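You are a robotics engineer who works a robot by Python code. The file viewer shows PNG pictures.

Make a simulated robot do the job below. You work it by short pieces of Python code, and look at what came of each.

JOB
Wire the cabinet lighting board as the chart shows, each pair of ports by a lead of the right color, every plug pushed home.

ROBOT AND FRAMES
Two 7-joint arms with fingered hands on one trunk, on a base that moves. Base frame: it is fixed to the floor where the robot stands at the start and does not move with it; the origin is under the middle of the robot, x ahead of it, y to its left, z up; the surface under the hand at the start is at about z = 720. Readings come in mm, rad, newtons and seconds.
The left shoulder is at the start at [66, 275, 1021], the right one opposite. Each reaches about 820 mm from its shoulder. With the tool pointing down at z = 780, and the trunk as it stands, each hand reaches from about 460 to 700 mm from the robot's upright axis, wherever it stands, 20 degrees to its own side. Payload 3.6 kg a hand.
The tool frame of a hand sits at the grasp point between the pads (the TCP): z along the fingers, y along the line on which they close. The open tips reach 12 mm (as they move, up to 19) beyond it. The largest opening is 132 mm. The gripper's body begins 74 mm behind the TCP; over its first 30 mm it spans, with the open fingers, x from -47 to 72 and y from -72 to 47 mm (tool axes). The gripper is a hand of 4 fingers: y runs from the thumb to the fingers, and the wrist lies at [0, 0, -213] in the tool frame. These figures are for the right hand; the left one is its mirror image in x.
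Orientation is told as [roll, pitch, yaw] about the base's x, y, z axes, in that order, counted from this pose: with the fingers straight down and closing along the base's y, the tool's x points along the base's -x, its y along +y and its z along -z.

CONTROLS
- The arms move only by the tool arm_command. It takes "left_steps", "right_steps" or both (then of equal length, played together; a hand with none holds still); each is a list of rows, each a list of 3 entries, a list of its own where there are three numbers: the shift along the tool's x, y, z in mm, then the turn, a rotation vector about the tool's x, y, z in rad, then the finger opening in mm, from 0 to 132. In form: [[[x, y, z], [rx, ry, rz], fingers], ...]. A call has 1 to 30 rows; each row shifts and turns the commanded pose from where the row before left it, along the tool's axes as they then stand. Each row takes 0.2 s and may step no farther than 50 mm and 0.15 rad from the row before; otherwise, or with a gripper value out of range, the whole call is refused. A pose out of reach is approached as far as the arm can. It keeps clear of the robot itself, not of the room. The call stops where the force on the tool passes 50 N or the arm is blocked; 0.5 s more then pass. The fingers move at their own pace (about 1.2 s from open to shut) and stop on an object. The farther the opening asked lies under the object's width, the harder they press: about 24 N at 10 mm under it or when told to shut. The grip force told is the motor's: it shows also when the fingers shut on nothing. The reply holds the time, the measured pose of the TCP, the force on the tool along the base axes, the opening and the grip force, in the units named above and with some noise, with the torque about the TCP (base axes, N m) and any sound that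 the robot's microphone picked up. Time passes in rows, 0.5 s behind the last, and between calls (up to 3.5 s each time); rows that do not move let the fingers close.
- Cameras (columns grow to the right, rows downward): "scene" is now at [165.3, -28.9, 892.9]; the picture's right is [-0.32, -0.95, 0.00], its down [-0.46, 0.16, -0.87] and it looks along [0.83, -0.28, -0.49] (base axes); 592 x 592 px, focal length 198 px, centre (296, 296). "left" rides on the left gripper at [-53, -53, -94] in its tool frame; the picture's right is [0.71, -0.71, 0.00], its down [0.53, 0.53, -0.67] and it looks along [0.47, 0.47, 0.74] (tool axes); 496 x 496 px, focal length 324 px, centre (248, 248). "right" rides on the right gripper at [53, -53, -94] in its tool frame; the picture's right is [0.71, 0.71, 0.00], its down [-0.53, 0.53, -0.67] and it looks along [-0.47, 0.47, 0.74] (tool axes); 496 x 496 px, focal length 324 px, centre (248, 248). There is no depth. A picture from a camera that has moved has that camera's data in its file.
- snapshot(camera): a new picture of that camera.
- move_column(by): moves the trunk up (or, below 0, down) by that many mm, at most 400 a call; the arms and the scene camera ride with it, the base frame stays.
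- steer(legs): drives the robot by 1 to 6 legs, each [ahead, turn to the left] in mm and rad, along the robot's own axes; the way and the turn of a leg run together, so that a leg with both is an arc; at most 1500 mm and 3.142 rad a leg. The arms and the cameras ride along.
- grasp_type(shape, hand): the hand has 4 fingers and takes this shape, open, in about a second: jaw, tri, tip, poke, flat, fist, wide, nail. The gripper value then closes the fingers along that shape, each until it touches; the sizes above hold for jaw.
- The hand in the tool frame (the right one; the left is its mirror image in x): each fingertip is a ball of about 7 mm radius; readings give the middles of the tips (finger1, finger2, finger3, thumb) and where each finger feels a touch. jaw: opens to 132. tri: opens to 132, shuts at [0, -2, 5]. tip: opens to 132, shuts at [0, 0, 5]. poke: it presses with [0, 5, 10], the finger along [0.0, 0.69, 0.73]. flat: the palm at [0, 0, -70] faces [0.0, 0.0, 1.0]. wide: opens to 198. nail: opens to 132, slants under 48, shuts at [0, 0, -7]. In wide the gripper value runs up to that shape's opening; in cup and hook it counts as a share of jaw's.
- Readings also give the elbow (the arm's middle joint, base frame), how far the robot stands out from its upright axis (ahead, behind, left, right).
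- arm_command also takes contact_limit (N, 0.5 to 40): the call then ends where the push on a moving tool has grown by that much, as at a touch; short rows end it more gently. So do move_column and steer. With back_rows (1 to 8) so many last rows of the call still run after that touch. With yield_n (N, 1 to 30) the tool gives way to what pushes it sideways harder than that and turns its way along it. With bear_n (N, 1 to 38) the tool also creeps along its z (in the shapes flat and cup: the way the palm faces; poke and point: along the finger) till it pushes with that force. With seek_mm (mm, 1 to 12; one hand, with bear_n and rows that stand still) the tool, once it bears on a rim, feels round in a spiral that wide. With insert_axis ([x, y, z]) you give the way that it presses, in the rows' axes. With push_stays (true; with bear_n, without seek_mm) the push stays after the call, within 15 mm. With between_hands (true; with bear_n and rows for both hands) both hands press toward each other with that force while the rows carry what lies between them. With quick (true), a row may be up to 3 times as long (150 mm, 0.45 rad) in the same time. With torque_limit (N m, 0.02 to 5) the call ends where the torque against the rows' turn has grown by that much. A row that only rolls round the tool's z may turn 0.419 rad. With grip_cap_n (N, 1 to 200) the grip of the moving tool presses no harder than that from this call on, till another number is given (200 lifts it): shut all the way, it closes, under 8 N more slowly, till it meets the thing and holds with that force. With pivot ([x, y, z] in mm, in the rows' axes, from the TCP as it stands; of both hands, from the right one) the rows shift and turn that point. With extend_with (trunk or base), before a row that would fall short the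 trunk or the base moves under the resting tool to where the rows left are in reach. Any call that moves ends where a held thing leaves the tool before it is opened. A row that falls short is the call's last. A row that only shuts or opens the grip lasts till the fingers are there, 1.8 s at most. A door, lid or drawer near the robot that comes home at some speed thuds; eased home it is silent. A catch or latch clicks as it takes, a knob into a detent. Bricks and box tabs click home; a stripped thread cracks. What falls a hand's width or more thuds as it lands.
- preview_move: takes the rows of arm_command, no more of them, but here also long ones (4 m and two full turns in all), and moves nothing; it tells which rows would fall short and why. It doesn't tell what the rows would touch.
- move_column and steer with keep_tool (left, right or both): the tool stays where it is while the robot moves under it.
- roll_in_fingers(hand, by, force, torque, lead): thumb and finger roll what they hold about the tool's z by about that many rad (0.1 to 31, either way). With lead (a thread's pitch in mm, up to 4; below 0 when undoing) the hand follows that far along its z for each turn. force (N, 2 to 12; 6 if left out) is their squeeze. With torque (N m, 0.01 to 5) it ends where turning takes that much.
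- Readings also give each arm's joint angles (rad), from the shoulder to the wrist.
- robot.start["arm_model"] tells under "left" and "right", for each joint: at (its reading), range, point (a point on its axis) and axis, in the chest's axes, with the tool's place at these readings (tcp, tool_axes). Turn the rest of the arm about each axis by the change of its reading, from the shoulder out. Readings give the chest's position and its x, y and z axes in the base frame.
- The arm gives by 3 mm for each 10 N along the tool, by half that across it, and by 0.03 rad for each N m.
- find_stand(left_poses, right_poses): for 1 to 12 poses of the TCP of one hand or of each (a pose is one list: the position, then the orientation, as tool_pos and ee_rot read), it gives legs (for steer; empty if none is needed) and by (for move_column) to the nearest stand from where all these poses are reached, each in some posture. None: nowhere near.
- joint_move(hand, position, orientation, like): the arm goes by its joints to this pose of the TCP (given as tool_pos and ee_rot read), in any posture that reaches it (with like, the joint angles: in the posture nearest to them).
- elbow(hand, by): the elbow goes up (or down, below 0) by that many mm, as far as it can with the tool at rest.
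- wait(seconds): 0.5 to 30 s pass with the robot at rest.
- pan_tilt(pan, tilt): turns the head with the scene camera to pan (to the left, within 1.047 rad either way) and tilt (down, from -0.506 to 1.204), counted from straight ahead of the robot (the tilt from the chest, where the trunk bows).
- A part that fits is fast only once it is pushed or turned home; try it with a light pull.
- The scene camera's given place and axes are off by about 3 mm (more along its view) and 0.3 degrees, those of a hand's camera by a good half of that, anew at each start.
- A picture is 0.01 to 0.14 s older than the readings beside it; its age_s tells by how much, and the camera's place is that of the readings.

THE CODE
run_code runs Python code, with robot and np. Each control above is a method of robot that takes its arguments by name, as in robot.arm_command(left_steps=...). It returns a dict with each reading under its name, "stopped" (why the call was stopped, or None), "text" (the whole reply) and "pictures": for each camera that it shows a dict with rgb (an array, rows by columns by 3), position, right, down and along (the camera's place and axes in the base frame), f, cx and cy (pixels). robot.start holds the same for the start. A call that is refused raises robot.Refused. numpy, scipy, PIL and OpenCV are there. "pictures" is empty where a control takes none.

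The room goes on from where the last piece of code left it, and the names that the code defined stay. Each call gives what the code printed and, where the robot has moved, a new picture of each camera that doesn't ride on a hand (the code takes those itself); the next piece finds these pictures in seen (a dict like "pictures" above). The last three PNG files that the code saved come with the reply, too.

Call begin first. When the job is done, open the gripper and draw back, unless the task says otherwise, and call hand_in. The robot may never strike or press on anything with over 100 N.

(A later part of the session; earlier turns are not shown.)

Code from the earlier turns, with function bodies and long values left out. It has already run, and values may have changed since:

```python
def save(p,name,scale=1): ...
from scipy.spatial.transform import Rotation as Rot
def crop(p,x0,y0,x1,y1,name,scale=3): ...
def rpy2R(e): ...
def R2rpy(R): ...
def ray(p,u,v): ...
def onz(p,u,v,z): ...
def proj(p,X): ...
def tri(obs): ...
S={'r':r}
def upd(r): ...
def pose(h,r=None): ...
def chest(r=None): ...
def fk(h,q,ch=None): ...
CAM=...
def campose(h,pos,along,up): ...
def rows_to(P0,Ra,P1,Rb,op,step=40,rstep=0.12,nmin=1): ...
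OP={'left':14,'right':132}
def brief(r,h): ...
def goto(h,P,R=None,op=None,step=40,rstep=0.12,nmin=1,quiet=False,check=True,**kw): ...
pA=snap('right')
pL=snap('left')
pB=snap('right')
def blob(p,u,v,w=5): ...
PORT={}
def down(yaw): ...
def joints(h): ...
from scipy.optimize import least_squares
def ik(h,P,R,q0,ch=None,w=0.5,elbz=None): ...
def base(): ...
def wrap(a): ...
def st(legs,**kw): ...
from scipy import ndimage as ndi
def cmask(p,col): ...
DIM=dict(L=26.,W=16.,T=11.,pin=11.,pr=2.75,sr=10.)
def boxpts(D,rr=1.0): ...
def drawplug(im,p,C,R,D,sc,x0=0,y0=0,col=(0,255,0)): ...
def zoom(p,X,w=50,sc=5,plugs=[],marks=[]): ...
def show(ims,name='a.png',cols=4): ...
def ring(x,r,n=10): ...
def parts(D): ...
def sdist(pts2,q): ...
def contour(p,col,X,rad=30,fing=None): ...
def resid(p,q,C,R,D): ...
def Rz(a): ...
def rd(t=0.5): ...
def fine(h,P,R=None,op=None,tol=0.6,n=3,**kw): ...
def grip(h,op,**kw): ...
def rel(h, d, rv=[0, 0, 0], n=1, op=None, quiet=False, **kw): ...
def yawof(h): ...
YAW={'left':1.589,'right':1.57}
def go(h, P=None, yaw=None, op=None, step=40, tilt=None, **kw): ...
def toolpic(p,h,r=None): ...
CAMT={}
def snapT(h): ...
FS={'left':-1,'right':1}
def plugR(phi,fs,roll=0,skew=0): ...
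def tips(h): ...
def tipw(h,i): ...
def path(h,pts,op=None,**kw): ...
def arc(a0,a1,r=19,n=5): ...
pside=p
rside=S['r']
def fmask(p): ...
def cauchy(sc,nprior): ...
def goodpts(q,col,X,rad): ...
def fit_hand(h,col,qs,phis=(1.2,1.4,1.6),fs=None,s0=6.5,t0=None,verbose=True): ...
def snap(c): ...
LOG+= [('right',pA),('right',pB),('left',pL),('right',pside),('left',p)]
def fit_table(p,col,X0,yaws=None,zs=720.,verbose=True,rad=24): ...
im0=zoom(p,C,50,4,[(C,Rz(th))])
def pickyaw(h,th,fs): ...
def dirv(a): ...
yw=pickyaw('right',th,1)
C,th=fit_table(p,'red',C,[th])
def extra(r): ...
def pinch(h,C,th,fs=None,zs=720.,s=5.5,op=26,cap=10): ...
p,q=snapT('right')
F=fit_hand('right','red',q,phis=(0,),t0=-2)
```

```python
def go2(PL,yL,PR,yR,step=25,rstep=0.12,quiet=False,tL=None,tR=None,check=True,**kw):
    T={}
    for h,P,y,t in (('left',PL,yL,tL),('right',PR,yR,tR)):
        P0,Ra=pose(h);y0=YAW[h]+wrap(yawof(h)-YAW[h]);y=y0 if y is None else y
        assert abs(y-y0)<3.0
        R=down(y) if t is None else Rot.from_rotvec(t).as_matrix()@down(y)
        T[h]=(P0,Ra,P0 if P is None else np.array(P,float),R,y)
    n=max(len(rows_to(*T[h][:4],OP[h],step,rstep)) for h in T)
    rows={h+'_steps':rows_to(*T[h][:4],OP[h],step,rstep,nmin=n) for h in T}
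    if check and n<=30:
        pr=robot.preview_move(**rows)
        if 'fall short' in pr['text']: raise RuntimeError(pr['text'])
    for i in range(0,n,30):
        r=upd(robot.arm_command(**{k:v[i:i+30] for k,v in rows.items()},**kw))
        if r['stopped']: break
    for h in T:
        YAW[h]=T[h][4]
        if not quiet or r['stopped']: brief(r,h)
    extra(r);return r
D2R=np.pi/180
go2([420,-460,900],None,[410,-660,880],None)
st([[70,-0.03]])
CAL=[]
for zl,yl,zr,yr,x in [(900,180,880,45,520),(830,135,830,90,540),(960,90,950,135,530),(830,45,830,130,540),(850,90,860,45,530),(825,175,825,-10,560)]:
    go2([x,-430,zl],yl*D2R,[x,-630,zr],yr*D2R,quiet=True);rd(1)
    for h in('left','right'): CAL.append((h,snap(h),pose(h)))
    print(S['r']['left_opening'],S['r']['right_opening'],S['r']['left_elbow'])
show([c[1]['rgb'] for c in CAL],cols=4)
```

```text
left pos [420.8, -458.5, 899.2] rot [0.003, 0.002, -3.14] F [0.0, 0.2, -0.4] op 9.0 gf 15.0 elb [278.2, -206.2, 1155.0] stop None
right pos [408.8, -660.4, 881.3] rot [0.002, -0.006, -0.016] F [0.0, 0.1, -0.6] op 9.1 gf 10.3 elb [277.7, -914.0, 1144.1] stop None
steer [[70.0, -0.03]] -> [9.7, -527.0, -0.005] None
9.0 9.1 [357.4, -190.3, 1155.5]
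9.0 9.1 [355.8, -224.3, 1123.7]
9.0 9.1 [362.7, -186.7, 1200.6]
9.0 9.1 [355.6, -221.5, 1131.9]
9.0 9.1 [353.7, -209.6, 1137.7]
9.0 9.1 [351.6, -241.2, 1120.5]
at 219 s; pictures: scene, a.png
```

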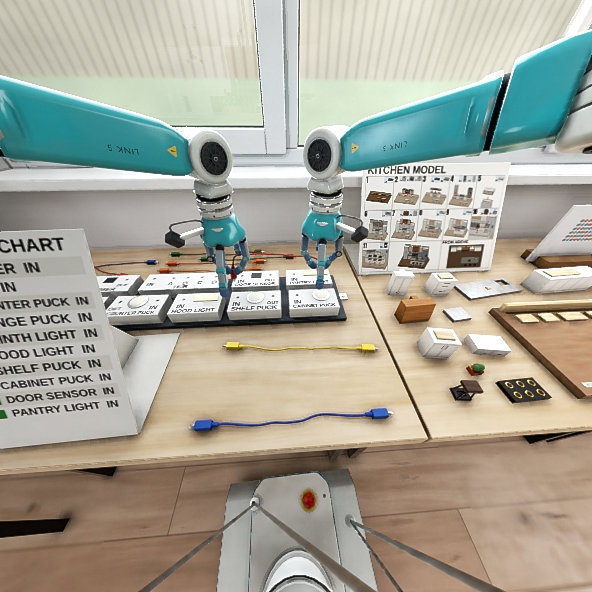

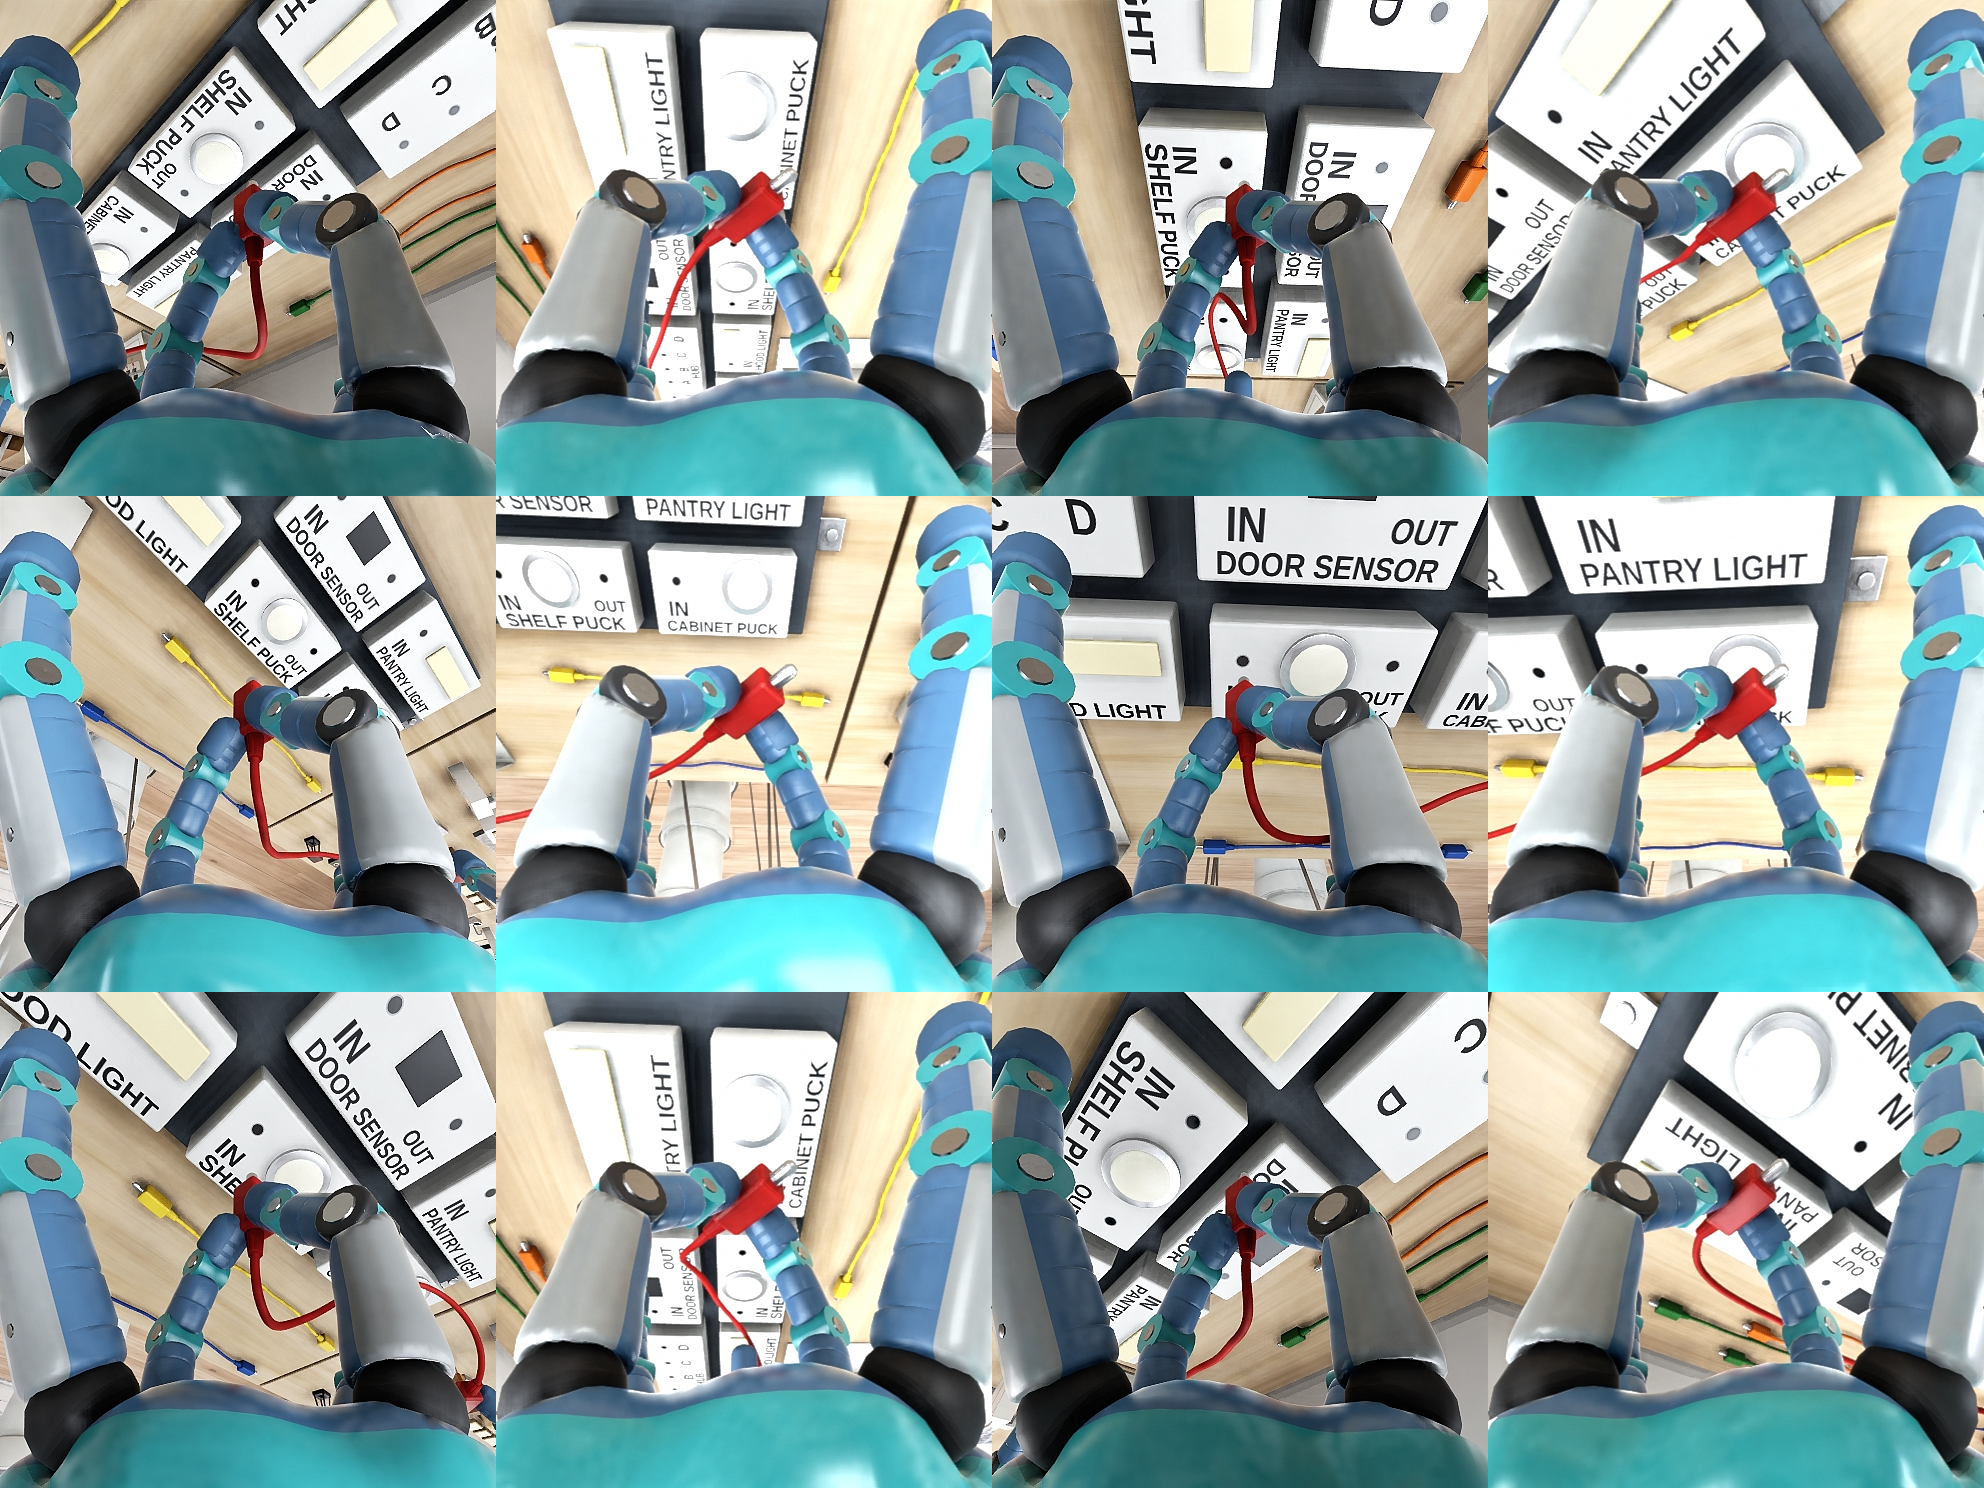

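```python
def findport(p,X,gate=6.):
    d=(X-p['position'])@p['along']
    if d<40: return None
    k=p['f']/d;u,v=proj(p,X);N=p['rgb'].shape[0]
    if not(4<u<N-4 and 4<v<N-4): return None
    w=int((gate+7)*k)+3;x0=max(0,int(u-w));y0=max(0,int(v-w));sub=p['rgb'][y0:int(v+w),x0:int(u+w)].astype(float)
    g=sub.min(2);bg=np.percentile(g,80)
    if bg<150: return None
    lab,n=ndi.label(g<bg-38);best=None
    cosi=abs(ray(p,u,v)[1][2]);ea=np.pi*(3.0*k)**2*cosi/(ray(p,u,v)[1]@p['along'])
    for i in range(1,n+1):
        m=lab==i
        if m[0].any() or m[-1].any() or m[:,0].any() or m[:,-1].any(): continue
        lo=np.percentile(g[m],20);md=ndi.binary_dilation(m,iterations=1)
        wgt=np.clip((bg-g)/(bg-lo),0,1)*md;wgt=np.clip((wgt-.2)/.6,0,1)
        a=wgt.sum()
        if not(0.55*ea<a<1.7*ea) or ndi.binary_fill_holes(m).sum()>m.sum()*1.1: continue
        ringm=ndi.binary_dilation(m,iterations=max(3,int(1.5*k)))&~ndi.binary_dilation(m,iterations=2)
        if np.percentile(g[ringm],5)<bg-45: continue
        yy,xx=np.mgrid[:g.shape[0],:g.shape[1]];c=np.array([(wgt*xx).sum()/a+x0+.5,(wgt*yy).sum()/a+y0+.5])
        e=np.linalg.norm(c-[u,v])/k
        if e<gate and(best is None or e<best[0]): best=(e,c,np.sqrt(a/ea)*6)
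    return None if best is None else (best[1],best[2])
OBS=[]
for h,p in LOG:
    for n,X in PORT.items():
        o=findport(p,X)
        if o is not None: OBS.append((h,p,n,o[0],o[1]))
print(len(OBS),[sum(o[0]==h for o in OBS) for h in('left','right')],'hole dia',np.median([o[4] for o in OBS]))
def corr(p,c):
    Rc=np.stack([p['right'],p['down'],p['along']],1);q=dict(p);q['position']=p['position']+Rc@c[:3]
    R2=Rc@Rot.from_rotvec(c[3:6]).as_matrix();q['right'],q['down'],q['along']=R2.T;return q
names=list(PORT)
def bundle(OBS):
    def f(x):
        cc={'left':x[:6],'right':x[6:12]};Z=x[12];XY=x[13:].reshape(-1,2);e=[]
        for h,p,n,uv,_ in OBS:
            X=np.r_[XY[names.index(n)],Z];q=corr(p,cc[h]);d=(X-q['position'])@q['along']
            e.append((proj(q,X)-uv)*d/q['f']/(0.4+d*0.002))
        pri=np.r_[x[:3]/2,x[3:6]/.004,x[6:9]/2,x[9:12]/.004,(XY-np.array([PORT[n][:2] for n in names])).ravel()/10]
        return np.r_[np.concatenate(e),pri]
    x0=np.r_[np.zeros(12),762,np.array([PORT[n][:2] for n in names]).ravel()]
    s=least_squares(f,x0,loss='soft_l1',x_scale='jac');return s,f(x0)
s,e0=bundle(OBS);x=s.x;n2=2*len(OBS)
print('left',x[:3],np.degrees(x[3:6]),'right',x[6:9],np.degrees(x[9:12]),'z',x[12],'rms',np.sqrt(np.mean(e0[:n2]**2)),np.sqrt(np.mean(s.fun[:n2]**2)))
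for i,(h,p) in enumerate(LOG):
    e=[s.fun[2*j:2*j+2] for j,o in enumerate(OBS) if o[1] is p]
    if e: print(i,h,len(e),np.mean(e,0),np.std(e,0))
for i,n in enumerate(names): print(n,x[13+2*i:15+2*i].round(1),(x[13+2*i:15+2*i]-PORT[n][:2]).round(1))
```

```text
88 [28, 60] hole dia 5.711340098480485
left [ 0.438 -1.938 -2.873] [-0.011 -0.131  0.038] right [ 0.775  2.375 -0.061] [ 0.04  -0.17  -0.027] z 761.828639148591 rms 1.9907303882219045 0.716138382324468
0 right 13 [ 0.077 -0.272] [0.328 0.234]
1 right 16 [ 0.046 -0.055] [0.171 0.384]
2 left 8 [-0.165  0.324] [0.116 0.177]
3 right 10 [-0.564 -0.522] [0.874 1.666]
4 left 1 [ 0.335 -1.293] [0. 0.]
5 right 1 [-0.503 -0.283] [0. 0.]
8 left 5 [-0.448 -1.019] [0.127 0.129]
9 right 6 [0.123 0.067] [0.132 0.079]
10 left 3 [ 0.301 -0.124] [0.195 0.132]
11 right 2 [1.841 0.301] [0.57  0.056]
12 left 4 [0.324 0.241] [0.549 0.351]
13 right 2 [-0.14  -0.757] [0.055 0.125]
14 left 2 [0.028 0.72 ] [0.008 0.156]
15 right 1 [ 2.681 -0.061] [0. 0.]
16 left 2 [-0.17  -0.322] [0.475 0.344]
17 right 7 [0.043 1.128] [0.171 0.156]
18 left 3 [0.366 0.344] [0.193 0.292]
19 right 2 [-0.318 -0.726] [0.27  0.067]
hubIN [ 628.  -204.4] [-0.8  0.2]
hubA [ 625.8 -254.7] [-2.   0.5]
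hubB [ 624.2 -291.9] [-2.1  0.4]
hubC [ 622.9 -329.1] [-1.9  0.4]
hubD [ 621.3 -366.1] [-2.1  0.4]
doorIN [ 618.4 -435.4] [-2.4  0.5]
doorOUT [ 616.1 -511.4] [-1.7  0.8]
pantryIN [ 614.1 -575.4] [-0.9  1.1]
counterIN [ 540.7 -246.1] [-2.   0.8]
hoodIN [ 538.  -306.5] [-2.3  0.6]
shelfIN [ 533.5 -433. ] [-1.9  0.5]
shelfOUT [ 530.  -516.8] [-1.8  1.1]
cabIN [ 527.4 -575.2] [-2.1  1. ]
driverOUT [637.1  22.7] [0.1 0.7]
dimIN [634.3 -50.5] [-0.   0.4]
dimOUT [ 631.  -134.6] [-0.1  0.1]
rangeOUT [550.  -22.2] [-0.4  0.5]
rangeIN [ 547.4 -106.3] [0.2 0.2]
counterOUT [ 544.7 -162.4] [-0.2  0.1]
plinthIN [552.9  37.5] [1.5 0.5]
at 219 s; pictures: none, as the robot has not moved
```

```python
CORR={'left':x[:6].copy(),'right':x[6:12].copy()}
for i,n in enumerate(names): PORT[n]=np.r_[x[13+2*i:15+2*i],762.]
for h in('left','right'):
    ts=[]
    for hh,p,(P,R) in CAL:
        if hh==h: ts.append(np.r_[R.T@(p['position']-P),R.T@p['along']])
    print(h,np.mean(ts,0),np.std(ts,0))
    c=np.mean(ts,0)[:3];Rc=CAM[h][1]
    t=corr(dict(position=c,right=Rc[:,0],down=Rc[:,1],along=Rc[:,2]),CORR[h]);CAMT[h]=t
def snap(c):
    p=robot.snapshot(camera=c)['pictures'][c]
    if c!='scene':
        LOG.append((c,p));p=corr(p,CORR[c])
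    return p
p,q=snapT('left');FL=fit_hand('left','red',q,t0=3);i1=zoom(q,[0,0,10],50,5,[(FL['C'],FL['R'])])
p,q=snapT('right');FR=fit_hand('right','red',q,phis=(0,),t0=-2);i2=zoom(q,[0,0,5],50,5,[(FR['C'],FR['R'])])
qs=toolpic(corr(pside,CORR['right']),'left',rside)
show([i1,zoom(qs,[0,0,10],50,5,[(FL['C'],FL['R'])]),i2])
```

```text
left [-53.04  -53.742 -93.226   0.473   0.473   0.744] [0.686 0.589 0.468 0.001 0.001 0.001]
right [ 52.706 -53.85  -93.715  -0.473   0.473   0.743] [0.708 0.846 0.391 0.001 0.001 0.001]
left phi 81.6 s 8.8 w 0.0 t -3.7 roll -2.0 skew -6.3 score 72/218 mid [ 0.4 -0.3  3.6] axis [-0.145 -0.109  0.983] tip [-0.5 -3.8 35.4]
right phi 6.3 s 1.2 w 0.6 t 4.1 roll -5.0 skew 2.5 score 88/315 mid [ 0.5 -0.7  4.8] axis [0.993 0.044 0.109] tip [24.1  1.4 11.5]
at 219 s; pictures: a.png
```

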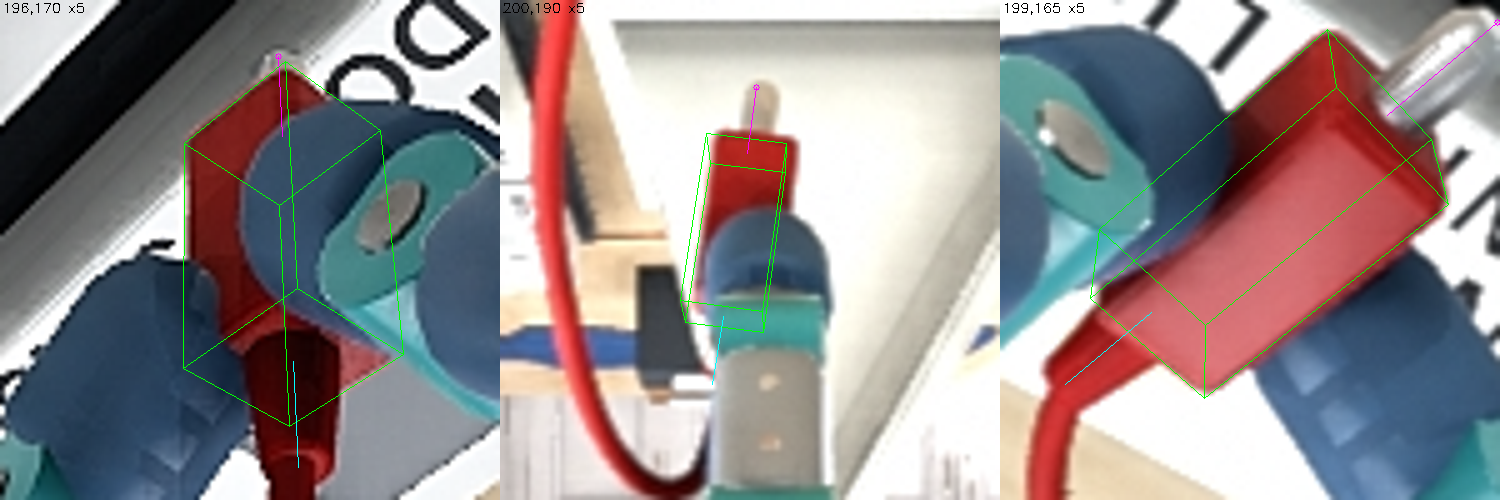

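```python
for h in('left','right'):
    c,Rc=CAM[h];CAMT[h]=corr(dict(position=c,right=Rc[:,0],down=Rc[:,1],along=Rc[:,2]),CORR[h])
def stq(legs,**kw):
    b0=base();r=upd(robot.steer(legs=legs,**kw));d=wrap(base()[2]-b0[2])
    if 'keep_tool' not in kw:
        for h in YAW: YAW[h]+=d
    if r['stopped']: print('STEER STOP',r['stopped']);raise RuntimeError(r['text'])
    return r
def turn_to(th,tol=0.02):
    for i in range(2):
        d=wrap(th-base()[2])
        if abs(d)>tol: stq([[0,d]])
def drive_to(x,y,th=0.,xl=-30):
    # lane for the turning point (about 50 mm ahead of the centre) at x=xl
    b=base();pv=b[:2]+50*dirv(b[2])[:2];tp=np.array([x,y])+50*dirv(th)[:2]
    if abs(tp[1]-pv[1])>25:
        if abs(b[2])>0.3: turn_to(0,0.05)
        b=base();pv=b[:2]+50*dirv(b[2])[:2]
        if pv[0]>xl+15: stq([[xl-pv[0],0]])
        b=base();pv=b[:2]+50*dirv(b[2])[:2]
        v=np.array([xl,tp[1]])-pv;turn_to(np.arctan2(v[1],v[0]),0.03)
        b=base();pv=b[:2]+50*dirv(b[2])[:2];v=np.array([xl,tp[1]])-pv
        stq([[v@dirv(b[2])[:2],0]])
    turn_to(0)
    b=base();d=tp[0]-(b[0]+50)
    if abs(d)>8: stq([[d,0]])
    turn_to(th)
    print('base',base())
go2([470,-430,1110],135*D2R,[470,-625,1110],45*D2R)
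drive_to(55,-40)
brief(S['r'],'left');brief(S['r'],'right');print(YAW)
upd(robot.pan_tilt(pan=0,tilt=0.35))
```

```text
left pos [470.5, -433.9, 1110.0] rot [-0.004, -0.002, 2.356] F [0.0, -0.1, 0.6] op 9.0 gf 15.5 elb [360.0, -173.5, 1267.9] stop None
right pos [469.2, -622.6, 1106.7] rot [-0.002, -0.005, 0.789] F [-0.6, -0.1, -0.3] op 9.1 gf 10.1 elb [358.1, -886.6, 1264.2] stop None
base [ 57.5   -20.     -0.001]
left pos [510.9, 85.0, 1111.5] rot [-0.004, -0.003, 2.364] F [-0.7, -0.4, -0.1] op 9.1 gf 14.8 elb [398.7, 344.0, 1267.3] stop None
right pos [508.7, -104.8, 1105.6] rot [-0.002, -0.006, 0.795] F [-0.1, -0.4, -0.3] op 9.0 gf 10.3 elb [403.1, -368.8, 1264.0] stop None
{'left': np.float64(2.3601944901923453), 'right': np.float64(0.7893981633974485)}
at 241 s; pictures: scene
```

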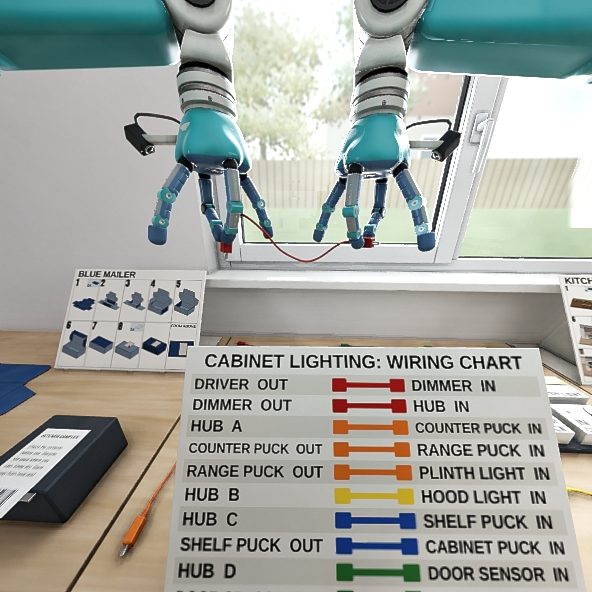

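```python
def chartdist(X):
    o=np.array([277,-307,720.]);e1=np.array([0,1,0.]);e2=np.array([150,0,263.]);L2=np.linalg.norm(e2);e2/=L2
    d=np.atleast_2d(X)-o;a=np.clip(d@e1,0,425);b=np.clip(d@e2,0,L2)
    return np.linalg.norm(d-a[:,None]*e1-b[:,None]*e2,axis=1)
def clear(h,q=None,ch=None):
    q=joints(h) if q is None else q
    T,R,pts,_=fk(h,q,ch);t=np.linspace(0,1,12)[:,None];seg=lambda a,b:a+t*(b-a)
    cam=T+R@(CAM[h][0]*[1.15,1.15,1.1])
    c=dict(upper=chartdist(seg(pts[1],pts[3])).min()-65,fore=chartdist(seg(pts[3],pts[5])).min()-52,hand=chartdist(seg(pts[5],T-70*R[:,2])).min()-52,cam=chartdist(cam).min()-25)
    tp=tips(h);c['fing']=min(chartdist(seg(T+R@(0.35*f+[0,0,-72]),T+R@f)).min() for f in tp)-15
    k=min(c,key=c.get);return round(float(c[k])),k
def pred(h,P,R):
    q,e=ik(h,np.array(P,float),R,joints(h));return clear(h,q),round(e,1),q.round(2)
print(clear('left'),clear('right'))
print(pred('left',[637,23,790],down(135*D2R)),pred('right',[610,-170,850],down(45*D2R)))
print(pred('left',[550,-22,790],down(135*D2R)),pred('right',[545,-106,790],down(45*D2R)))
go2([610,40,1060],None,[610,-150,1060],None)
go2([630,30,900],None,[615,-160,900],None)
print(clear('left'),clear('right'),joints('left'),joints('right'))
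pl=snap('left');pr=snap('right');show([pl['rgb'],pr['rgb']])
```

```text
(116, 'fing') (108, 'fing')
((42, 'fore'), np.float64(19.6), array([ 1.32, -0.09, -1.53,  0.19, -1.5 ,  1.13,  1.31])) ((82, 'fore'), np.float64(0.0), array([ 1.24,  0.48, -1.33,  1.04, -1.74,  1.33,  1.58]))
((26, 'fore'), np.float64(0.0), array([ 1.25,  0.04, -1.42,  0.77, -1.79,  1.24,  1.77])) ((26, 'fore'), np.float64(0.0), array([ 1.16,  0.39, -1.41,  1.18, -1.85,  1.26,  1.83]))
left pos [609.0, 42.9, 1059.4] rot [-0.004, -0.003, 2.364] F [-0.5, -0.2, -0.3] op 9.1 gf 15.2 elb [409.0, 248.1, 1244.8] stop None
right pos [611.5, -150.0, 1060.7] rot [0.0, -0.005, 0.796] F [1.0, -0.9, -0.8] op 9.0 gf 9.7 elb [403.3, -356.6, 1244.6] stop None
left pos [629.2, 29.1, 900.3] rot [0.004, 0.002, 2.364] F [0.2, 0.3, 0.0] op 9.1 gf 14.7 elb [399.1, 199.6, 1165.2] stop None
right pos [614.6, -160.8, 902.2] rot [-0.002, 0.003, 0.796] F [0.2, -1.7, -0.2] op 9.0 gf 9.8 elb [399.9, -350.4, 1164.4] stop None
(121, 'fore') (116, 'fore') [ 1.433  0.134 -1.299  0.607 -1.674  1.408  1.527] [ 1.311  0.515 -1.274  1.101 -1.717  1.433  1.611]
at 245 s; pictures: scene, a.png
```

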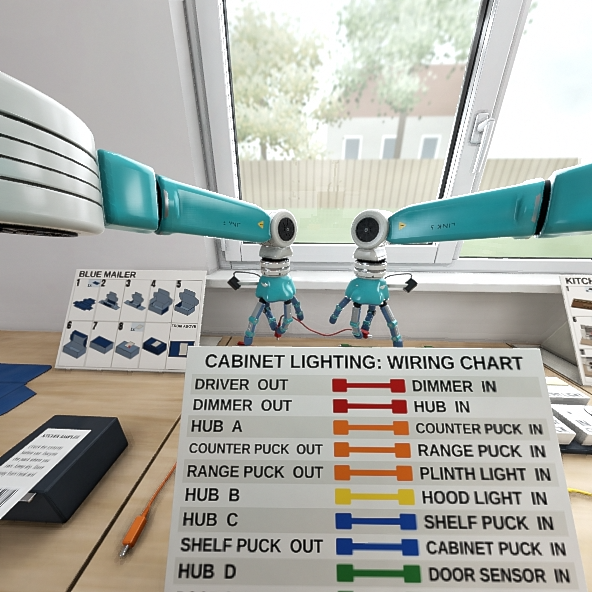

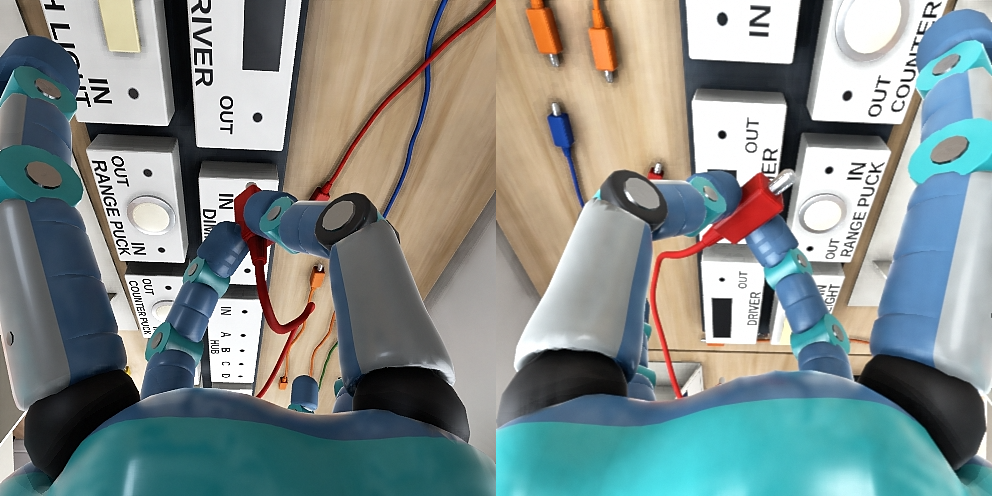

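```python
def chest_for(dth=0,dz=0,dx=0):
    c,C=chest();b=base();pv=np.r_[b[:2]+50*dirv(b[2])[:2],0]
    return Rz(dth)@(c-pv)+pv+[dx,0,dz],Rz(dth)@C
def pred(h,P,R,ch=None):
    q,e=ik(h,np.array(P,float),R,joints(h),ch);return clear(h,q,ch),round(float(e),1),round(float(q[3]),2)
for dth,dz in [(0,-50),(-0.12,0),(-0.2,0),(-0.12,-30),(-0.3,0)]:
    ch=chest_for(dth,dz)
    print(dth,dz,pred('left',[637,23,783],down(135*D2R),ch),pred('right',[570,-150,850],down(45*D2R),ch))
print(S['r']['stands out'],chest()[0])
```

```text
0 -50 ((25, 'fore'), 9.7, 0.19) ((60, 'fore'), 0.0, 1.35)
-0.12 0 ((45, 'fore'), 0.7, 0.2) ((68, 'fore'), 0.0, 1.06)
-0.2 0 ((64, 'fore'), 0.0, 0.7) ((66, 'fore'), 0.0, 0.9)
-0.12 -30 ((44, 'fore'), 0.0, 0.55) ((61, 'fore'), 0.0, 1.12)
-0.3 0 ((85, 'fore'), 0.0, 0.96) ((63, 'fore'), 0.0, 0.64)
[638.0, 258.0, 350.0, 403.0] [  59.   -15.5 1206.2]
at 245 s; pictures: none, as the robot has not moved
```

```python
go('right',[575,-150,900],quiet=True)
stq([[0,-0.24]],keep_tool='both');print(base(),clear('left'),clear('right'))
def fit_hand(h,col,qs,phis=(1.2,1.4,1.6),fs=None,s0=6.5,t0=None,verbose=True):
    fs=FS[h] if fs is None else fs
    if isinstance(qs,dict): qs=[qs]
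    T=tips(h);mid=(T[1]+T[3])/2;wv=T[1]-T[3];wv=wv*[0.6,1,0.8];wv/=np.linalg.norm(wv)
    t0=-3.0*fs if t0 is None else t0
    best=None
    P0=[goodpts(q,col,mid+np.array([fs*np.cos(np.mean(phis)),0,np.sin(np.mean(phis))])*4,24) for q in qs]
    def model(x):
        R=plugR(x[0],fs,x[4],x[5]);return mid+R@x[1:4],R
    for ph in phis:
        x=np.array([ph,s0,0,-t0,0,0.])
        for sc,gate in [(4,14),(1.5,6),(0.7,4)]:
            C,R=model(x);PP=[pts[np.abs(resid(q,pts,C,R,DIM))<gate] if len(pts) else pts for q,pts in zip(qs,P0)]
            def f(x):
                C,R=model(x)
                return np.concatenate([resid(q,pts,C,R,DIM) for q,pts in zip(qs,PP) if len(pts)]+[[(x[1]-s0)*0.3,x[2]*2.0,(x[3]+t0)*0.4,(R[:,2]@wv)*15,(R[:,0]@wv)*30]])
            x=least_squares(f,x,loss=cauchy(sc,5),x_scale=[.05,1,1,1,.05,.05],max_nfev=25).x
        C,R=model(x);d=np.concatenate([resid(q,pts,C,R,DIM) for q,pts in zip(qs,P0) if len(pts)])
        score=np.exp(-d**2/2).sum()-0.5*np.sum(f(x)[-5:]**2)
        if best is None or score>best[0]: best=(score,x,len(d))
    score,x,n=best;C,R=model(x)
    tip=C+R[:,0]*(DIM['L']/2+DIM['pin'])
    if verbose: print(f'{h} phi {np.degrees(x[0]):.1f} s {x[1]:.1f} w {x[2]:.1f} t {x[3]:.1f} roll {np.degrees(x[4]):.1f} skew {np.degrees(x[5]):.1f} score {score:.0f}/{n} mid',mid.round(1),'axis',R[:,0],'tip',tip.round(1))
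    return dict(C=C,R=R,phi=x[0],tip=tip,mid=mid,x=x,score=score)
p,q=snapT('left');FL=fit_hand('left','red',q)
def upright(F,yaw,frac=1.):
    R=down(yaw);a=R@F['R'][:,0];v=np.cross(a,[0,0,-1.]);s=np.linalg.norm(v)
    return Rot.from_rotvec(v/max(s,1e-9)*np.arcsin(s)*frac).as_matrix()@R
Ri=upright(FL,135*D2R);hole=PORT['driverOUT']
Pi=hole-Ri@FL['tip'];print(Pi,pred('left',Pi,Ri))
go('right',[575,-150,870],quiet=True)
goto('left',Pi+[0,0,25],Ri,step=15);rd();fine('left',Pi+[0,0,12],Ri)
print(clear('left'),clear('right'))
p,q=snapT('left');FL=fit_hand('left','red',q);o=findport(p,hole);print(o, None if o is None else onz(p,*o[0],762),hole)
P,R=pose('left');print('tip',P+R@FL['tip'],R@FL['R'][:,0])
pr=snap('right')
show([zoom(p,hole+[0,0,15],50,5,[(P+R@FL['C'],R@FL['R'])],[hole]),zoom(pr,hole+[0,0,15],50,5,[(P+R@FL['C'],R@FL['R'])],[hole]),p['rgb']])
```

```text
[54.5   -4.3   -0.239] (147, 'hand') (93, 'hand')
left phi 80.3 s 8.5 w 0.4 t -4.7 roll -2.2 skew -4.0 score 90/229 mid [ 0.4 -0.3  3.6] axis [-0.168 -0.07   0.983] tip [-0.3 -2.3 35.4]
[633.212  26.836 796.976] ((89, 'fore'), 0.0, 1.11)
left pos [632.6, 28.2, 821.8] rot [0.077, 0.167, 2.362] F [0.1, 0.5, 1.0] op 8.5 gf 14.9 elb [456.0, 287.7, 1118.3] stop None
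(95, 'fore') (83, 'fore')
left phi 80.6 s 8.9 w 0.4 t -4.9 roll -1.5 skew -3.7 score 83/211 mid [ 0.4 -0.3  3.6] axis [-0.164 -0.064  0.984] tip [ 0.  -2.1 35.8]
(array([244.765, 169.717]), np.float64(6.963004465279269)) [636.366  22.512 762.   ] [637.084  22.671 762.   ]
tip [638.95   22.599 774.272] [ 0.    -0.009 -1.   ]
at 255 s; pictures: scene, a.png
```

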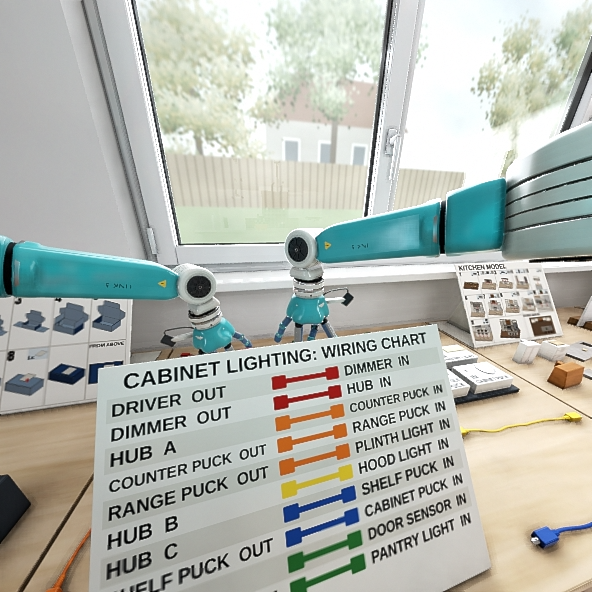

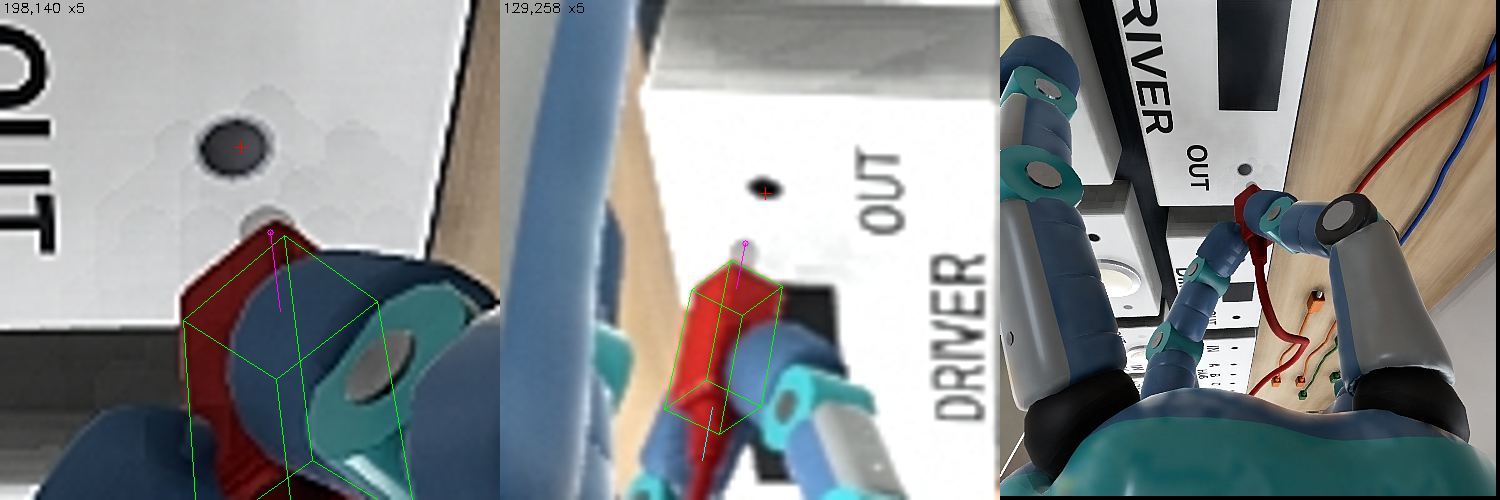

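```python
def worldpic(q,h):
    P,R=pose(h);w=dict(q);w['position']=P+R@q['position']
    for k in('right','down','along'): w[k]=R@q[k]
    return w
def look(h,col,name,F=None,verbose=True):
    p,q=snapT(h);w=worldpic(q,h);P,R=pose(h)
    F=fit_hand(h,col,q,phis=(1.2,1.4,1.6) if F is None else (F['phi'],),verbose=verbose)
    o=findport(w,PORT[name],4)
    hole=PORT[name] if o is None else onz(w,*o[0],762)
    tip=P+R@F['tip'];e=hole-tip
    print('  hole','seen' if o else 'map',hole.round(1),'tip',tip.round(1),'err',e.round(1),'axis',(R@F['R'][:,0]).round(2))
    return F,e,zoom(w,hole+[0,0,18],50,4,[(P+R@F['C'],R@F['R'])],[hole])
ims=[]
for i in range(3):
    FL,e,im=look('left','red','driverOUT',FL)
    if np.hypot(*e[:2])<0.7: break
    rel('left',[e[0],e[1],-1],quiet=True);rd()
ims.append(im)
r=rel('left',[0,0,e[2]-7],n=12,contact_limit=3);print(r['text'].split('\n')[-1]);extra(r)
FL,e,im=look('left','red','driverOUT',FL);ims.append(im)
ims.append(zoom(snap('right'),hole+[0,0,15],40,5,[],[hole]))
show(ims)
```

```text
left phi 80.6 s 8.8 w 0.4 t -4.8 roll -1.8 skew -3.7 score 85/215 mid [ 0.4 -0.3  3.6] axis [-0.163 -0.065  0.984] tip [ 0.  -2.1 35.7]
  hole seen [636.9  20.1 762. ] tip [639.   22.6 774.4] err [ -2.   -2.6 -12.4] axis [ 0.   -0.01 -1.  ]
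left phi 80.7 s 8.8 w 0.4 t -4.8 roll -2.0 skew -3.7 score 87/218 mid [ 0.4 -0.3  3.6] axis [-0.161 -0.064  0.985] tip [ 0.  -2.1 35.7]
  hole seen [636.   20.3 762. ] tip [635.5  19.8 772.8] err [  0.5   0.5 -10.8] axis [ 0.   -0.01 -1.  ]
left pos [631.0, 24.6, 794.2] rot [0.071, 0.171, 2.371] F [0.1, 0.7, -1.3] op 8.2 gf 14.5 elb [449.6, 281.3, 1101.3] stop stopped in row 11 (left hand): the force on the tool changed by as much as was asked; the commanded pose now lies on the row's line, as far along as the tool got
stopped in row 11 (left hand): the force on the tool changed by as much as was asked; the commanded pose now lies on the row's line, as far along as the tool got
left phi 80.9 s 8.6 w 0.2 t -4.8 roll -4.4 skew -5.4 score 74/250 mid [ 0.3 -0.1  3.7] axis [-0.157 -0.094  0.983] tip [ 0.1 -3.2 35.5]
  hole map [637.1  22.7 762. ] tip [635.9  20.8 759.1] err [1.1 1.9 2.9] axis [ 0.03  0.01 -1.  ]
at 259 s; pictures: scene, a.png
```

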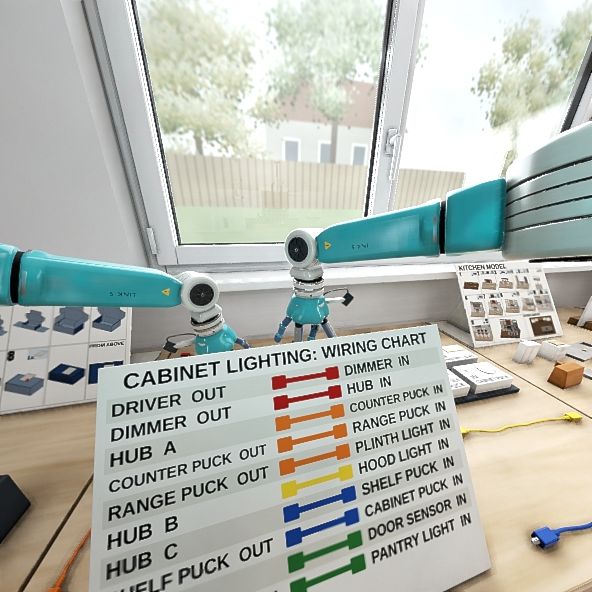

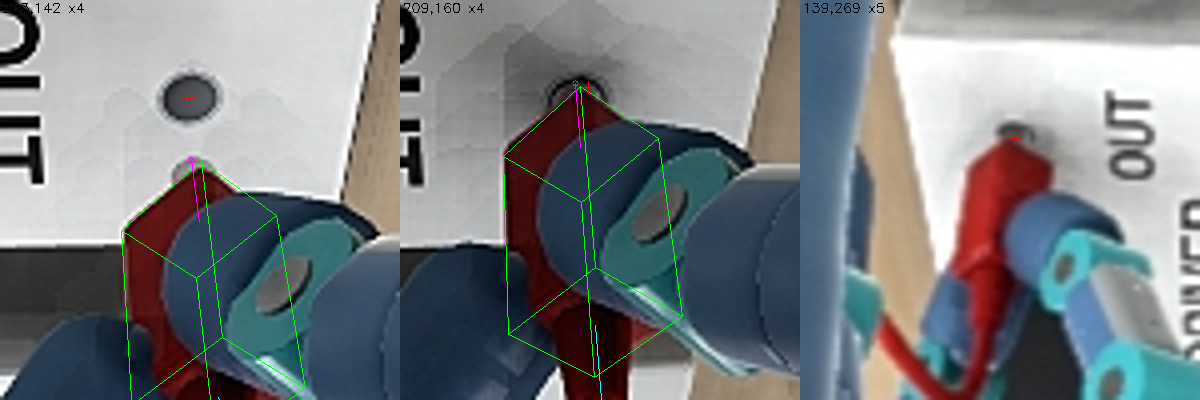

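```python
for i in range(8):
    r=rel('left',[0,0,-1.5],n=1,quiet=True);extra(r);r=rd();extra(r)
    print(r['left_tool_pos'],r['left_contact_force'],r['left_torque'],tips('left')[[1,3]].tolist(),r.get('left_touch'))
    if r['left_contact_force'][2]>9: break
FL,e,im=look('left','red','driverOUT',FL)
show([im,zoom(snap('right'),hole+[0,0,15],40,5,[],[hole])])
```

```text
left_mean force : [0.12, 1.42, 2.68]
    right_mean force : [0.08, -0.22, -0.32]
[631.3, 23.8, 794.5] [-0.6, 1.3, 2.9] [0.04, -0.01, 0.01] [[0.5, 7.8, 4.2], [0.1, -8.0, 3.2]] [None, [0.7, 6.4, 4.3], None, [0.0, -7.1, 4.0]]
    left_mean force : [0.15, 1.12, 4.64]
    right_mean force : [-0.07, -0.07, -0.12]
[628.7, 23.7, 793.6] [-1.2, 1.5, 3.8] [0.05, -0.03, 0.02] [[0.5, 7.8, 4.2], [0.1, -8.0, 3.2]] [None, [-0.2, 5.9, 4.2], None, [0.2, -7.1, 3.8]]
    left_mean force : [-0.55, 1.57, 4.87]
    right_mean force : [-0.11, -0.32, -0.24]
[630.1, 23.9, 793.8] [0.1, 1.2, 4.9] [0.05, -0.04, 0.03] [[0.5, 7.8, 4.2], [0.1, -8.0, 3.2]] [None, [-0.4, 6.0, 3.3], None, [-0.2, -7.0, 4.3]]
    left_mean force : [-0.52, 1.28, 6.65]
    right_mean force : [0.1, -0.12, -0.08]
[631.7, 23.6, 792.0] [-0.4, 1.7, 7.4] [0.06, -0.06, 0.01] [[0.5, 7.8, 4.2], [0.1, -8.0, 3.2]] [None, [-0.1, 6.4, 3.7], None, [-0.9, -6.8, 2.6]]
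    left_mean force : [-0.76, 1.46, 8.61]
    right_mean force : [0.08, -0.62, -0.11]
[631.6, 22.9, 789.4] [-0.9, 2.3, 8.9] [0.01, 0.03, 0.0] [[0.5, 7.8, 4.2], [0.1, -8.0, 3.2]] [None, [0.2, 5.7, 3.0], None, [-0.3, -7.7, 3.2]]
    left_mean force : [-0.65, 1.87, 10.06]
    right_mean force : [-0.12, 0.4, -0.07]
[630.7, 24.0, 790.8] [0.3, 1.8, 9.7] [0.03, -0.05, 0.0] [[0.5, 7.8, 4.2], [0.1, -8.0, 3.2]] [None, [-0.4, 6.3, 3.1], None, [0.0, -7.3, 3.0]]
left phi 81.4 s 7.8 w 0.1 t -5.0 roll -0.5 skew -5.9 score 88/264 mid [ 0.3 -0.1  3.7] axis [-0.149 -0.102  0.983] tip [ 0.7 -3.2 34.7]
  hole map [637.1  22.7 762. ] tip [636.2  19.9 756.6] err [0.9 2.8 5.4] axis [ 0.04  0.01 -1.  ]
at 265 s; pictures: scene, a.png
```

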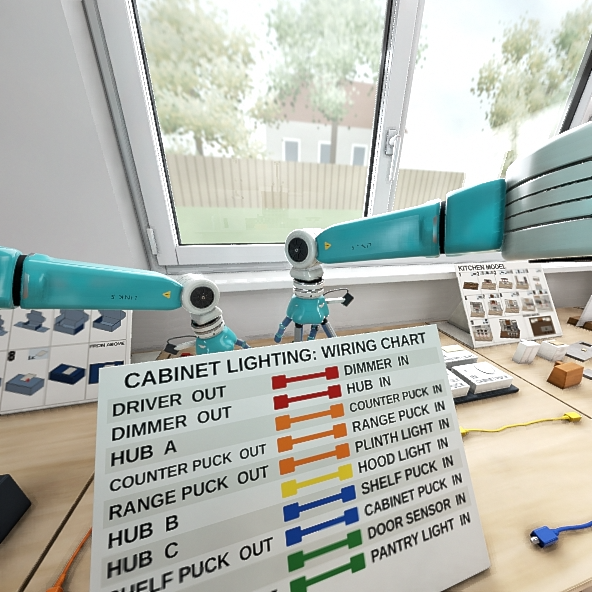

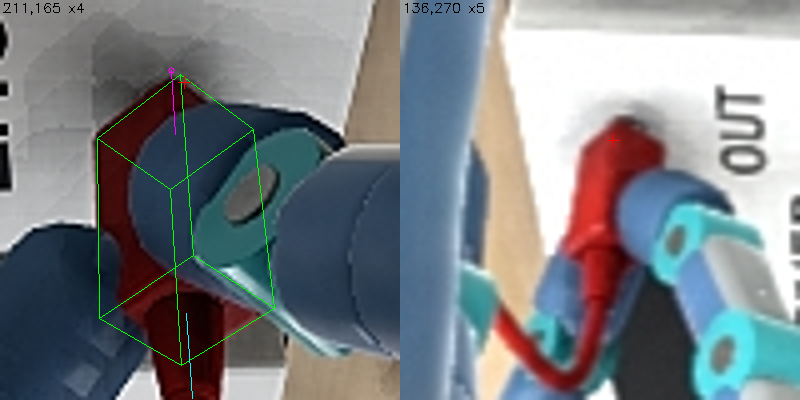

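```python
def extra(r):
    for k in r:
        if k not in robot.start and k!='pictures' and 'joints allow' not in k and not k.endswith('_touch') and not k.startswith('stopped in') and 'mean force' not in k: print('   ',k,':',r[k])
grip('left',0,grip_cap_n=20,n=2)
for i in range(10):
    r=rel('left',[0,0,-1.5],n=1,quiet=True);extra(r);r=rd();extra(r)
    print(r['left_tool_pos'],r['left_mean force'],tips('left')[[1,3]].tolist(),r.get('left_touch'))
    if r['left_mean force'][2]>18: break
FL,e,im=look('left','red','driverOUT',FL)
show([im,zoom(snap('right'),hole+[0,0,15],40,5,[],[hole])])
```

```text
left pos [630.8, 24.1, 790.6] rot [0.069, 0.177, 2.372] F [-0.2, 2.0, 8.5] op 9.1 gf 20.3 elb [449.6, 277.0, 1098.2] stop None
  tips [[-76.3, 0.0, 3.8], [0.1, 7.2, 3.6], [74.6, -0.2, 4.8], [0.1, -8.0, 3.2]] [None, [0.3, 7.1, 2.4], None, [-0.1, -7.4, 3.5]]
    heard : snap
[631.2, 24.2, 786.4] [-0.79, 1.33, 7.92] [[-0.1, 8.1, 3.2], [0.1, -8.0, 3.2]] [None, [0.0, 6.7, 3.0], None, [-0.1, -7.0, 3.9]]
[631.1, 24.0, 786.2] [-1.35, 2.1, 8.71] [[0.8, 6.7, 3.6], [0.1, -8.0, 3.2]] [None, [0.6, 6.0, 2.7], None, [0.3, -6.6, 3.3]]
[631.4, 23.9, 785.9] [-1.79, 3.09, 11.89] [[0.8, 6.7, 3.6], [0.1, -8.0, 3.2]] [None, [-0.2, 5.8, 3.6], None, [0.6, -7.0, 2.6]]
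[631.4, 23.8, 785.7] [-2.11, 2.86, 13.2] [[0.8, 6.7, 3.6], [0.1, -8.0, 3.2]] [None, [-0.2, 5.6, 3.4], None, [-0.7, -7.0, 3.6]]
[632.0, 23.8, 785.6] [-3.24, 3.81, 15.37] [[0.8, 6.7, 3.6], [0.1, -8.0, 3.2]] [None, [-0.3, 6.6, 3.9], None, [-0.1, -7.8, 3.8]]
[631.9, 23.9, 785.5] [-1.59, 3.41, 16.73] [[0.8, 6.7, 3.6], [0.1, -8.0, 3.2]] [None, [0.0, 6.1, 4.1], None, [-0.2, -7.4, 3.2]]
[632.2, 23.0, 784.6] [-2.03, 3.69, 19.68] [[0.8, 6.7, 3.6], [0.1, -8.0, 3.2]] [None, [0.5, 6.5, 5.0], None, [-0.6, -7.0, 3.6]]
left phi 84.1 s 5.5 w 0.1 t -4.3 roll -4.0 skew -2.2 score 61/246 mid [ 0.4 -0.6  3.4] axis [-0.103 -0.039  0.994] tip [ 1.8 -1.9 32.1]
  hole map [637.1  22.7 762. ] tip [637.3  17.6 753.3] err [-0.2  5.1  8.7] axis [ 0.03 -0.08 -1.  ]
at 273 s; pictures: scene, a.png
```

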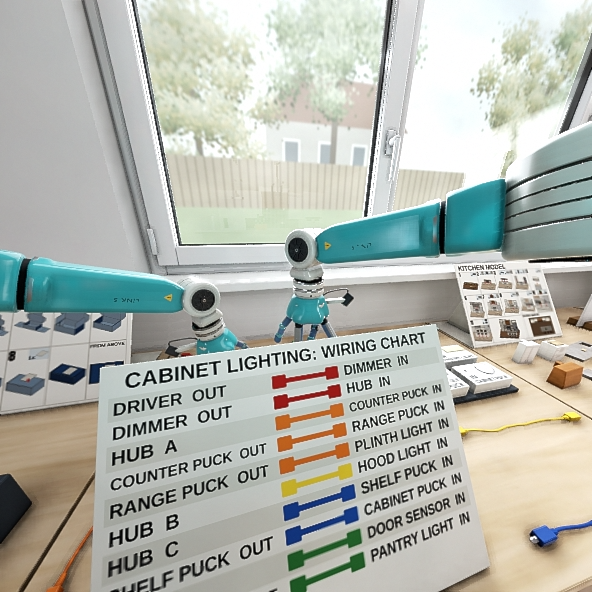

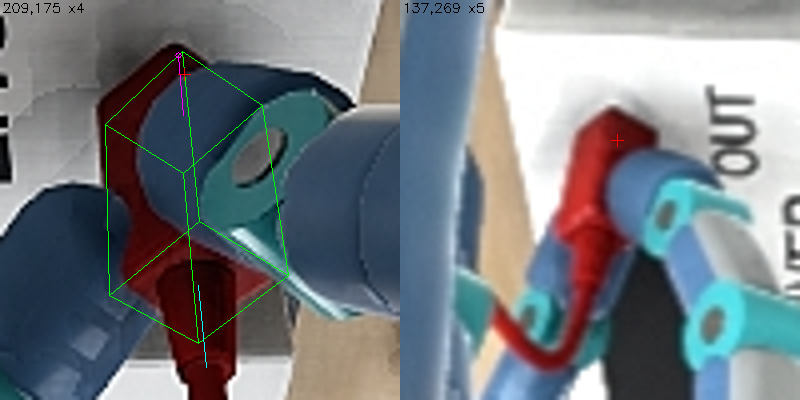

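```python
def unload(h):
    for i in range(6):
        F=np.array(rd()[h+'_mean force'])
        if F[2]<3: break
        rel(h,[F[0]*0.1,F[1]*0.1,min(6,F[2]*0.45)],n=2,quiet=True)
    print('unloaded',F,S['r'][h+'_tool_pos'])
unload('left')
grip('left',34,n=2)
rel('left',[0,0,30],n=4)
p=snap('left');pr=snap('right')
show([zoom(p,hole+[0,0,15],60,4,[],[hole]),zoom(pr,hole+[0,0,15],60,4,[],[hole]),p['rgb']])
```

```text
unloaded [ 1.89 -0.6   1.33] [630.7, 25.2, 786.3]
left pos [630.8, 24.0, 784.7] rot [0.07, 0.171, 2.37] F [0.2, -0.1, -1.1] op 34.1 gf 0.1 elb [450.1, 279.7, 1097.0] stop None
  tips [[-96.0, -0.5, -9.2], [-0.1, 23.6, 5.7], [93.3, -0.5, -5.6], [0.9, -22.7, 5.5]] None
left pos [630.4, 24.4, 816.8] rot [0.07, 0.171, 2.37] F [-0.3, -0.3, 0.2] op 34.1 gf 0.1 elb [454.4, 290.4, 1111.1] stop None
at 279 s; pictures: scene, a.png
```

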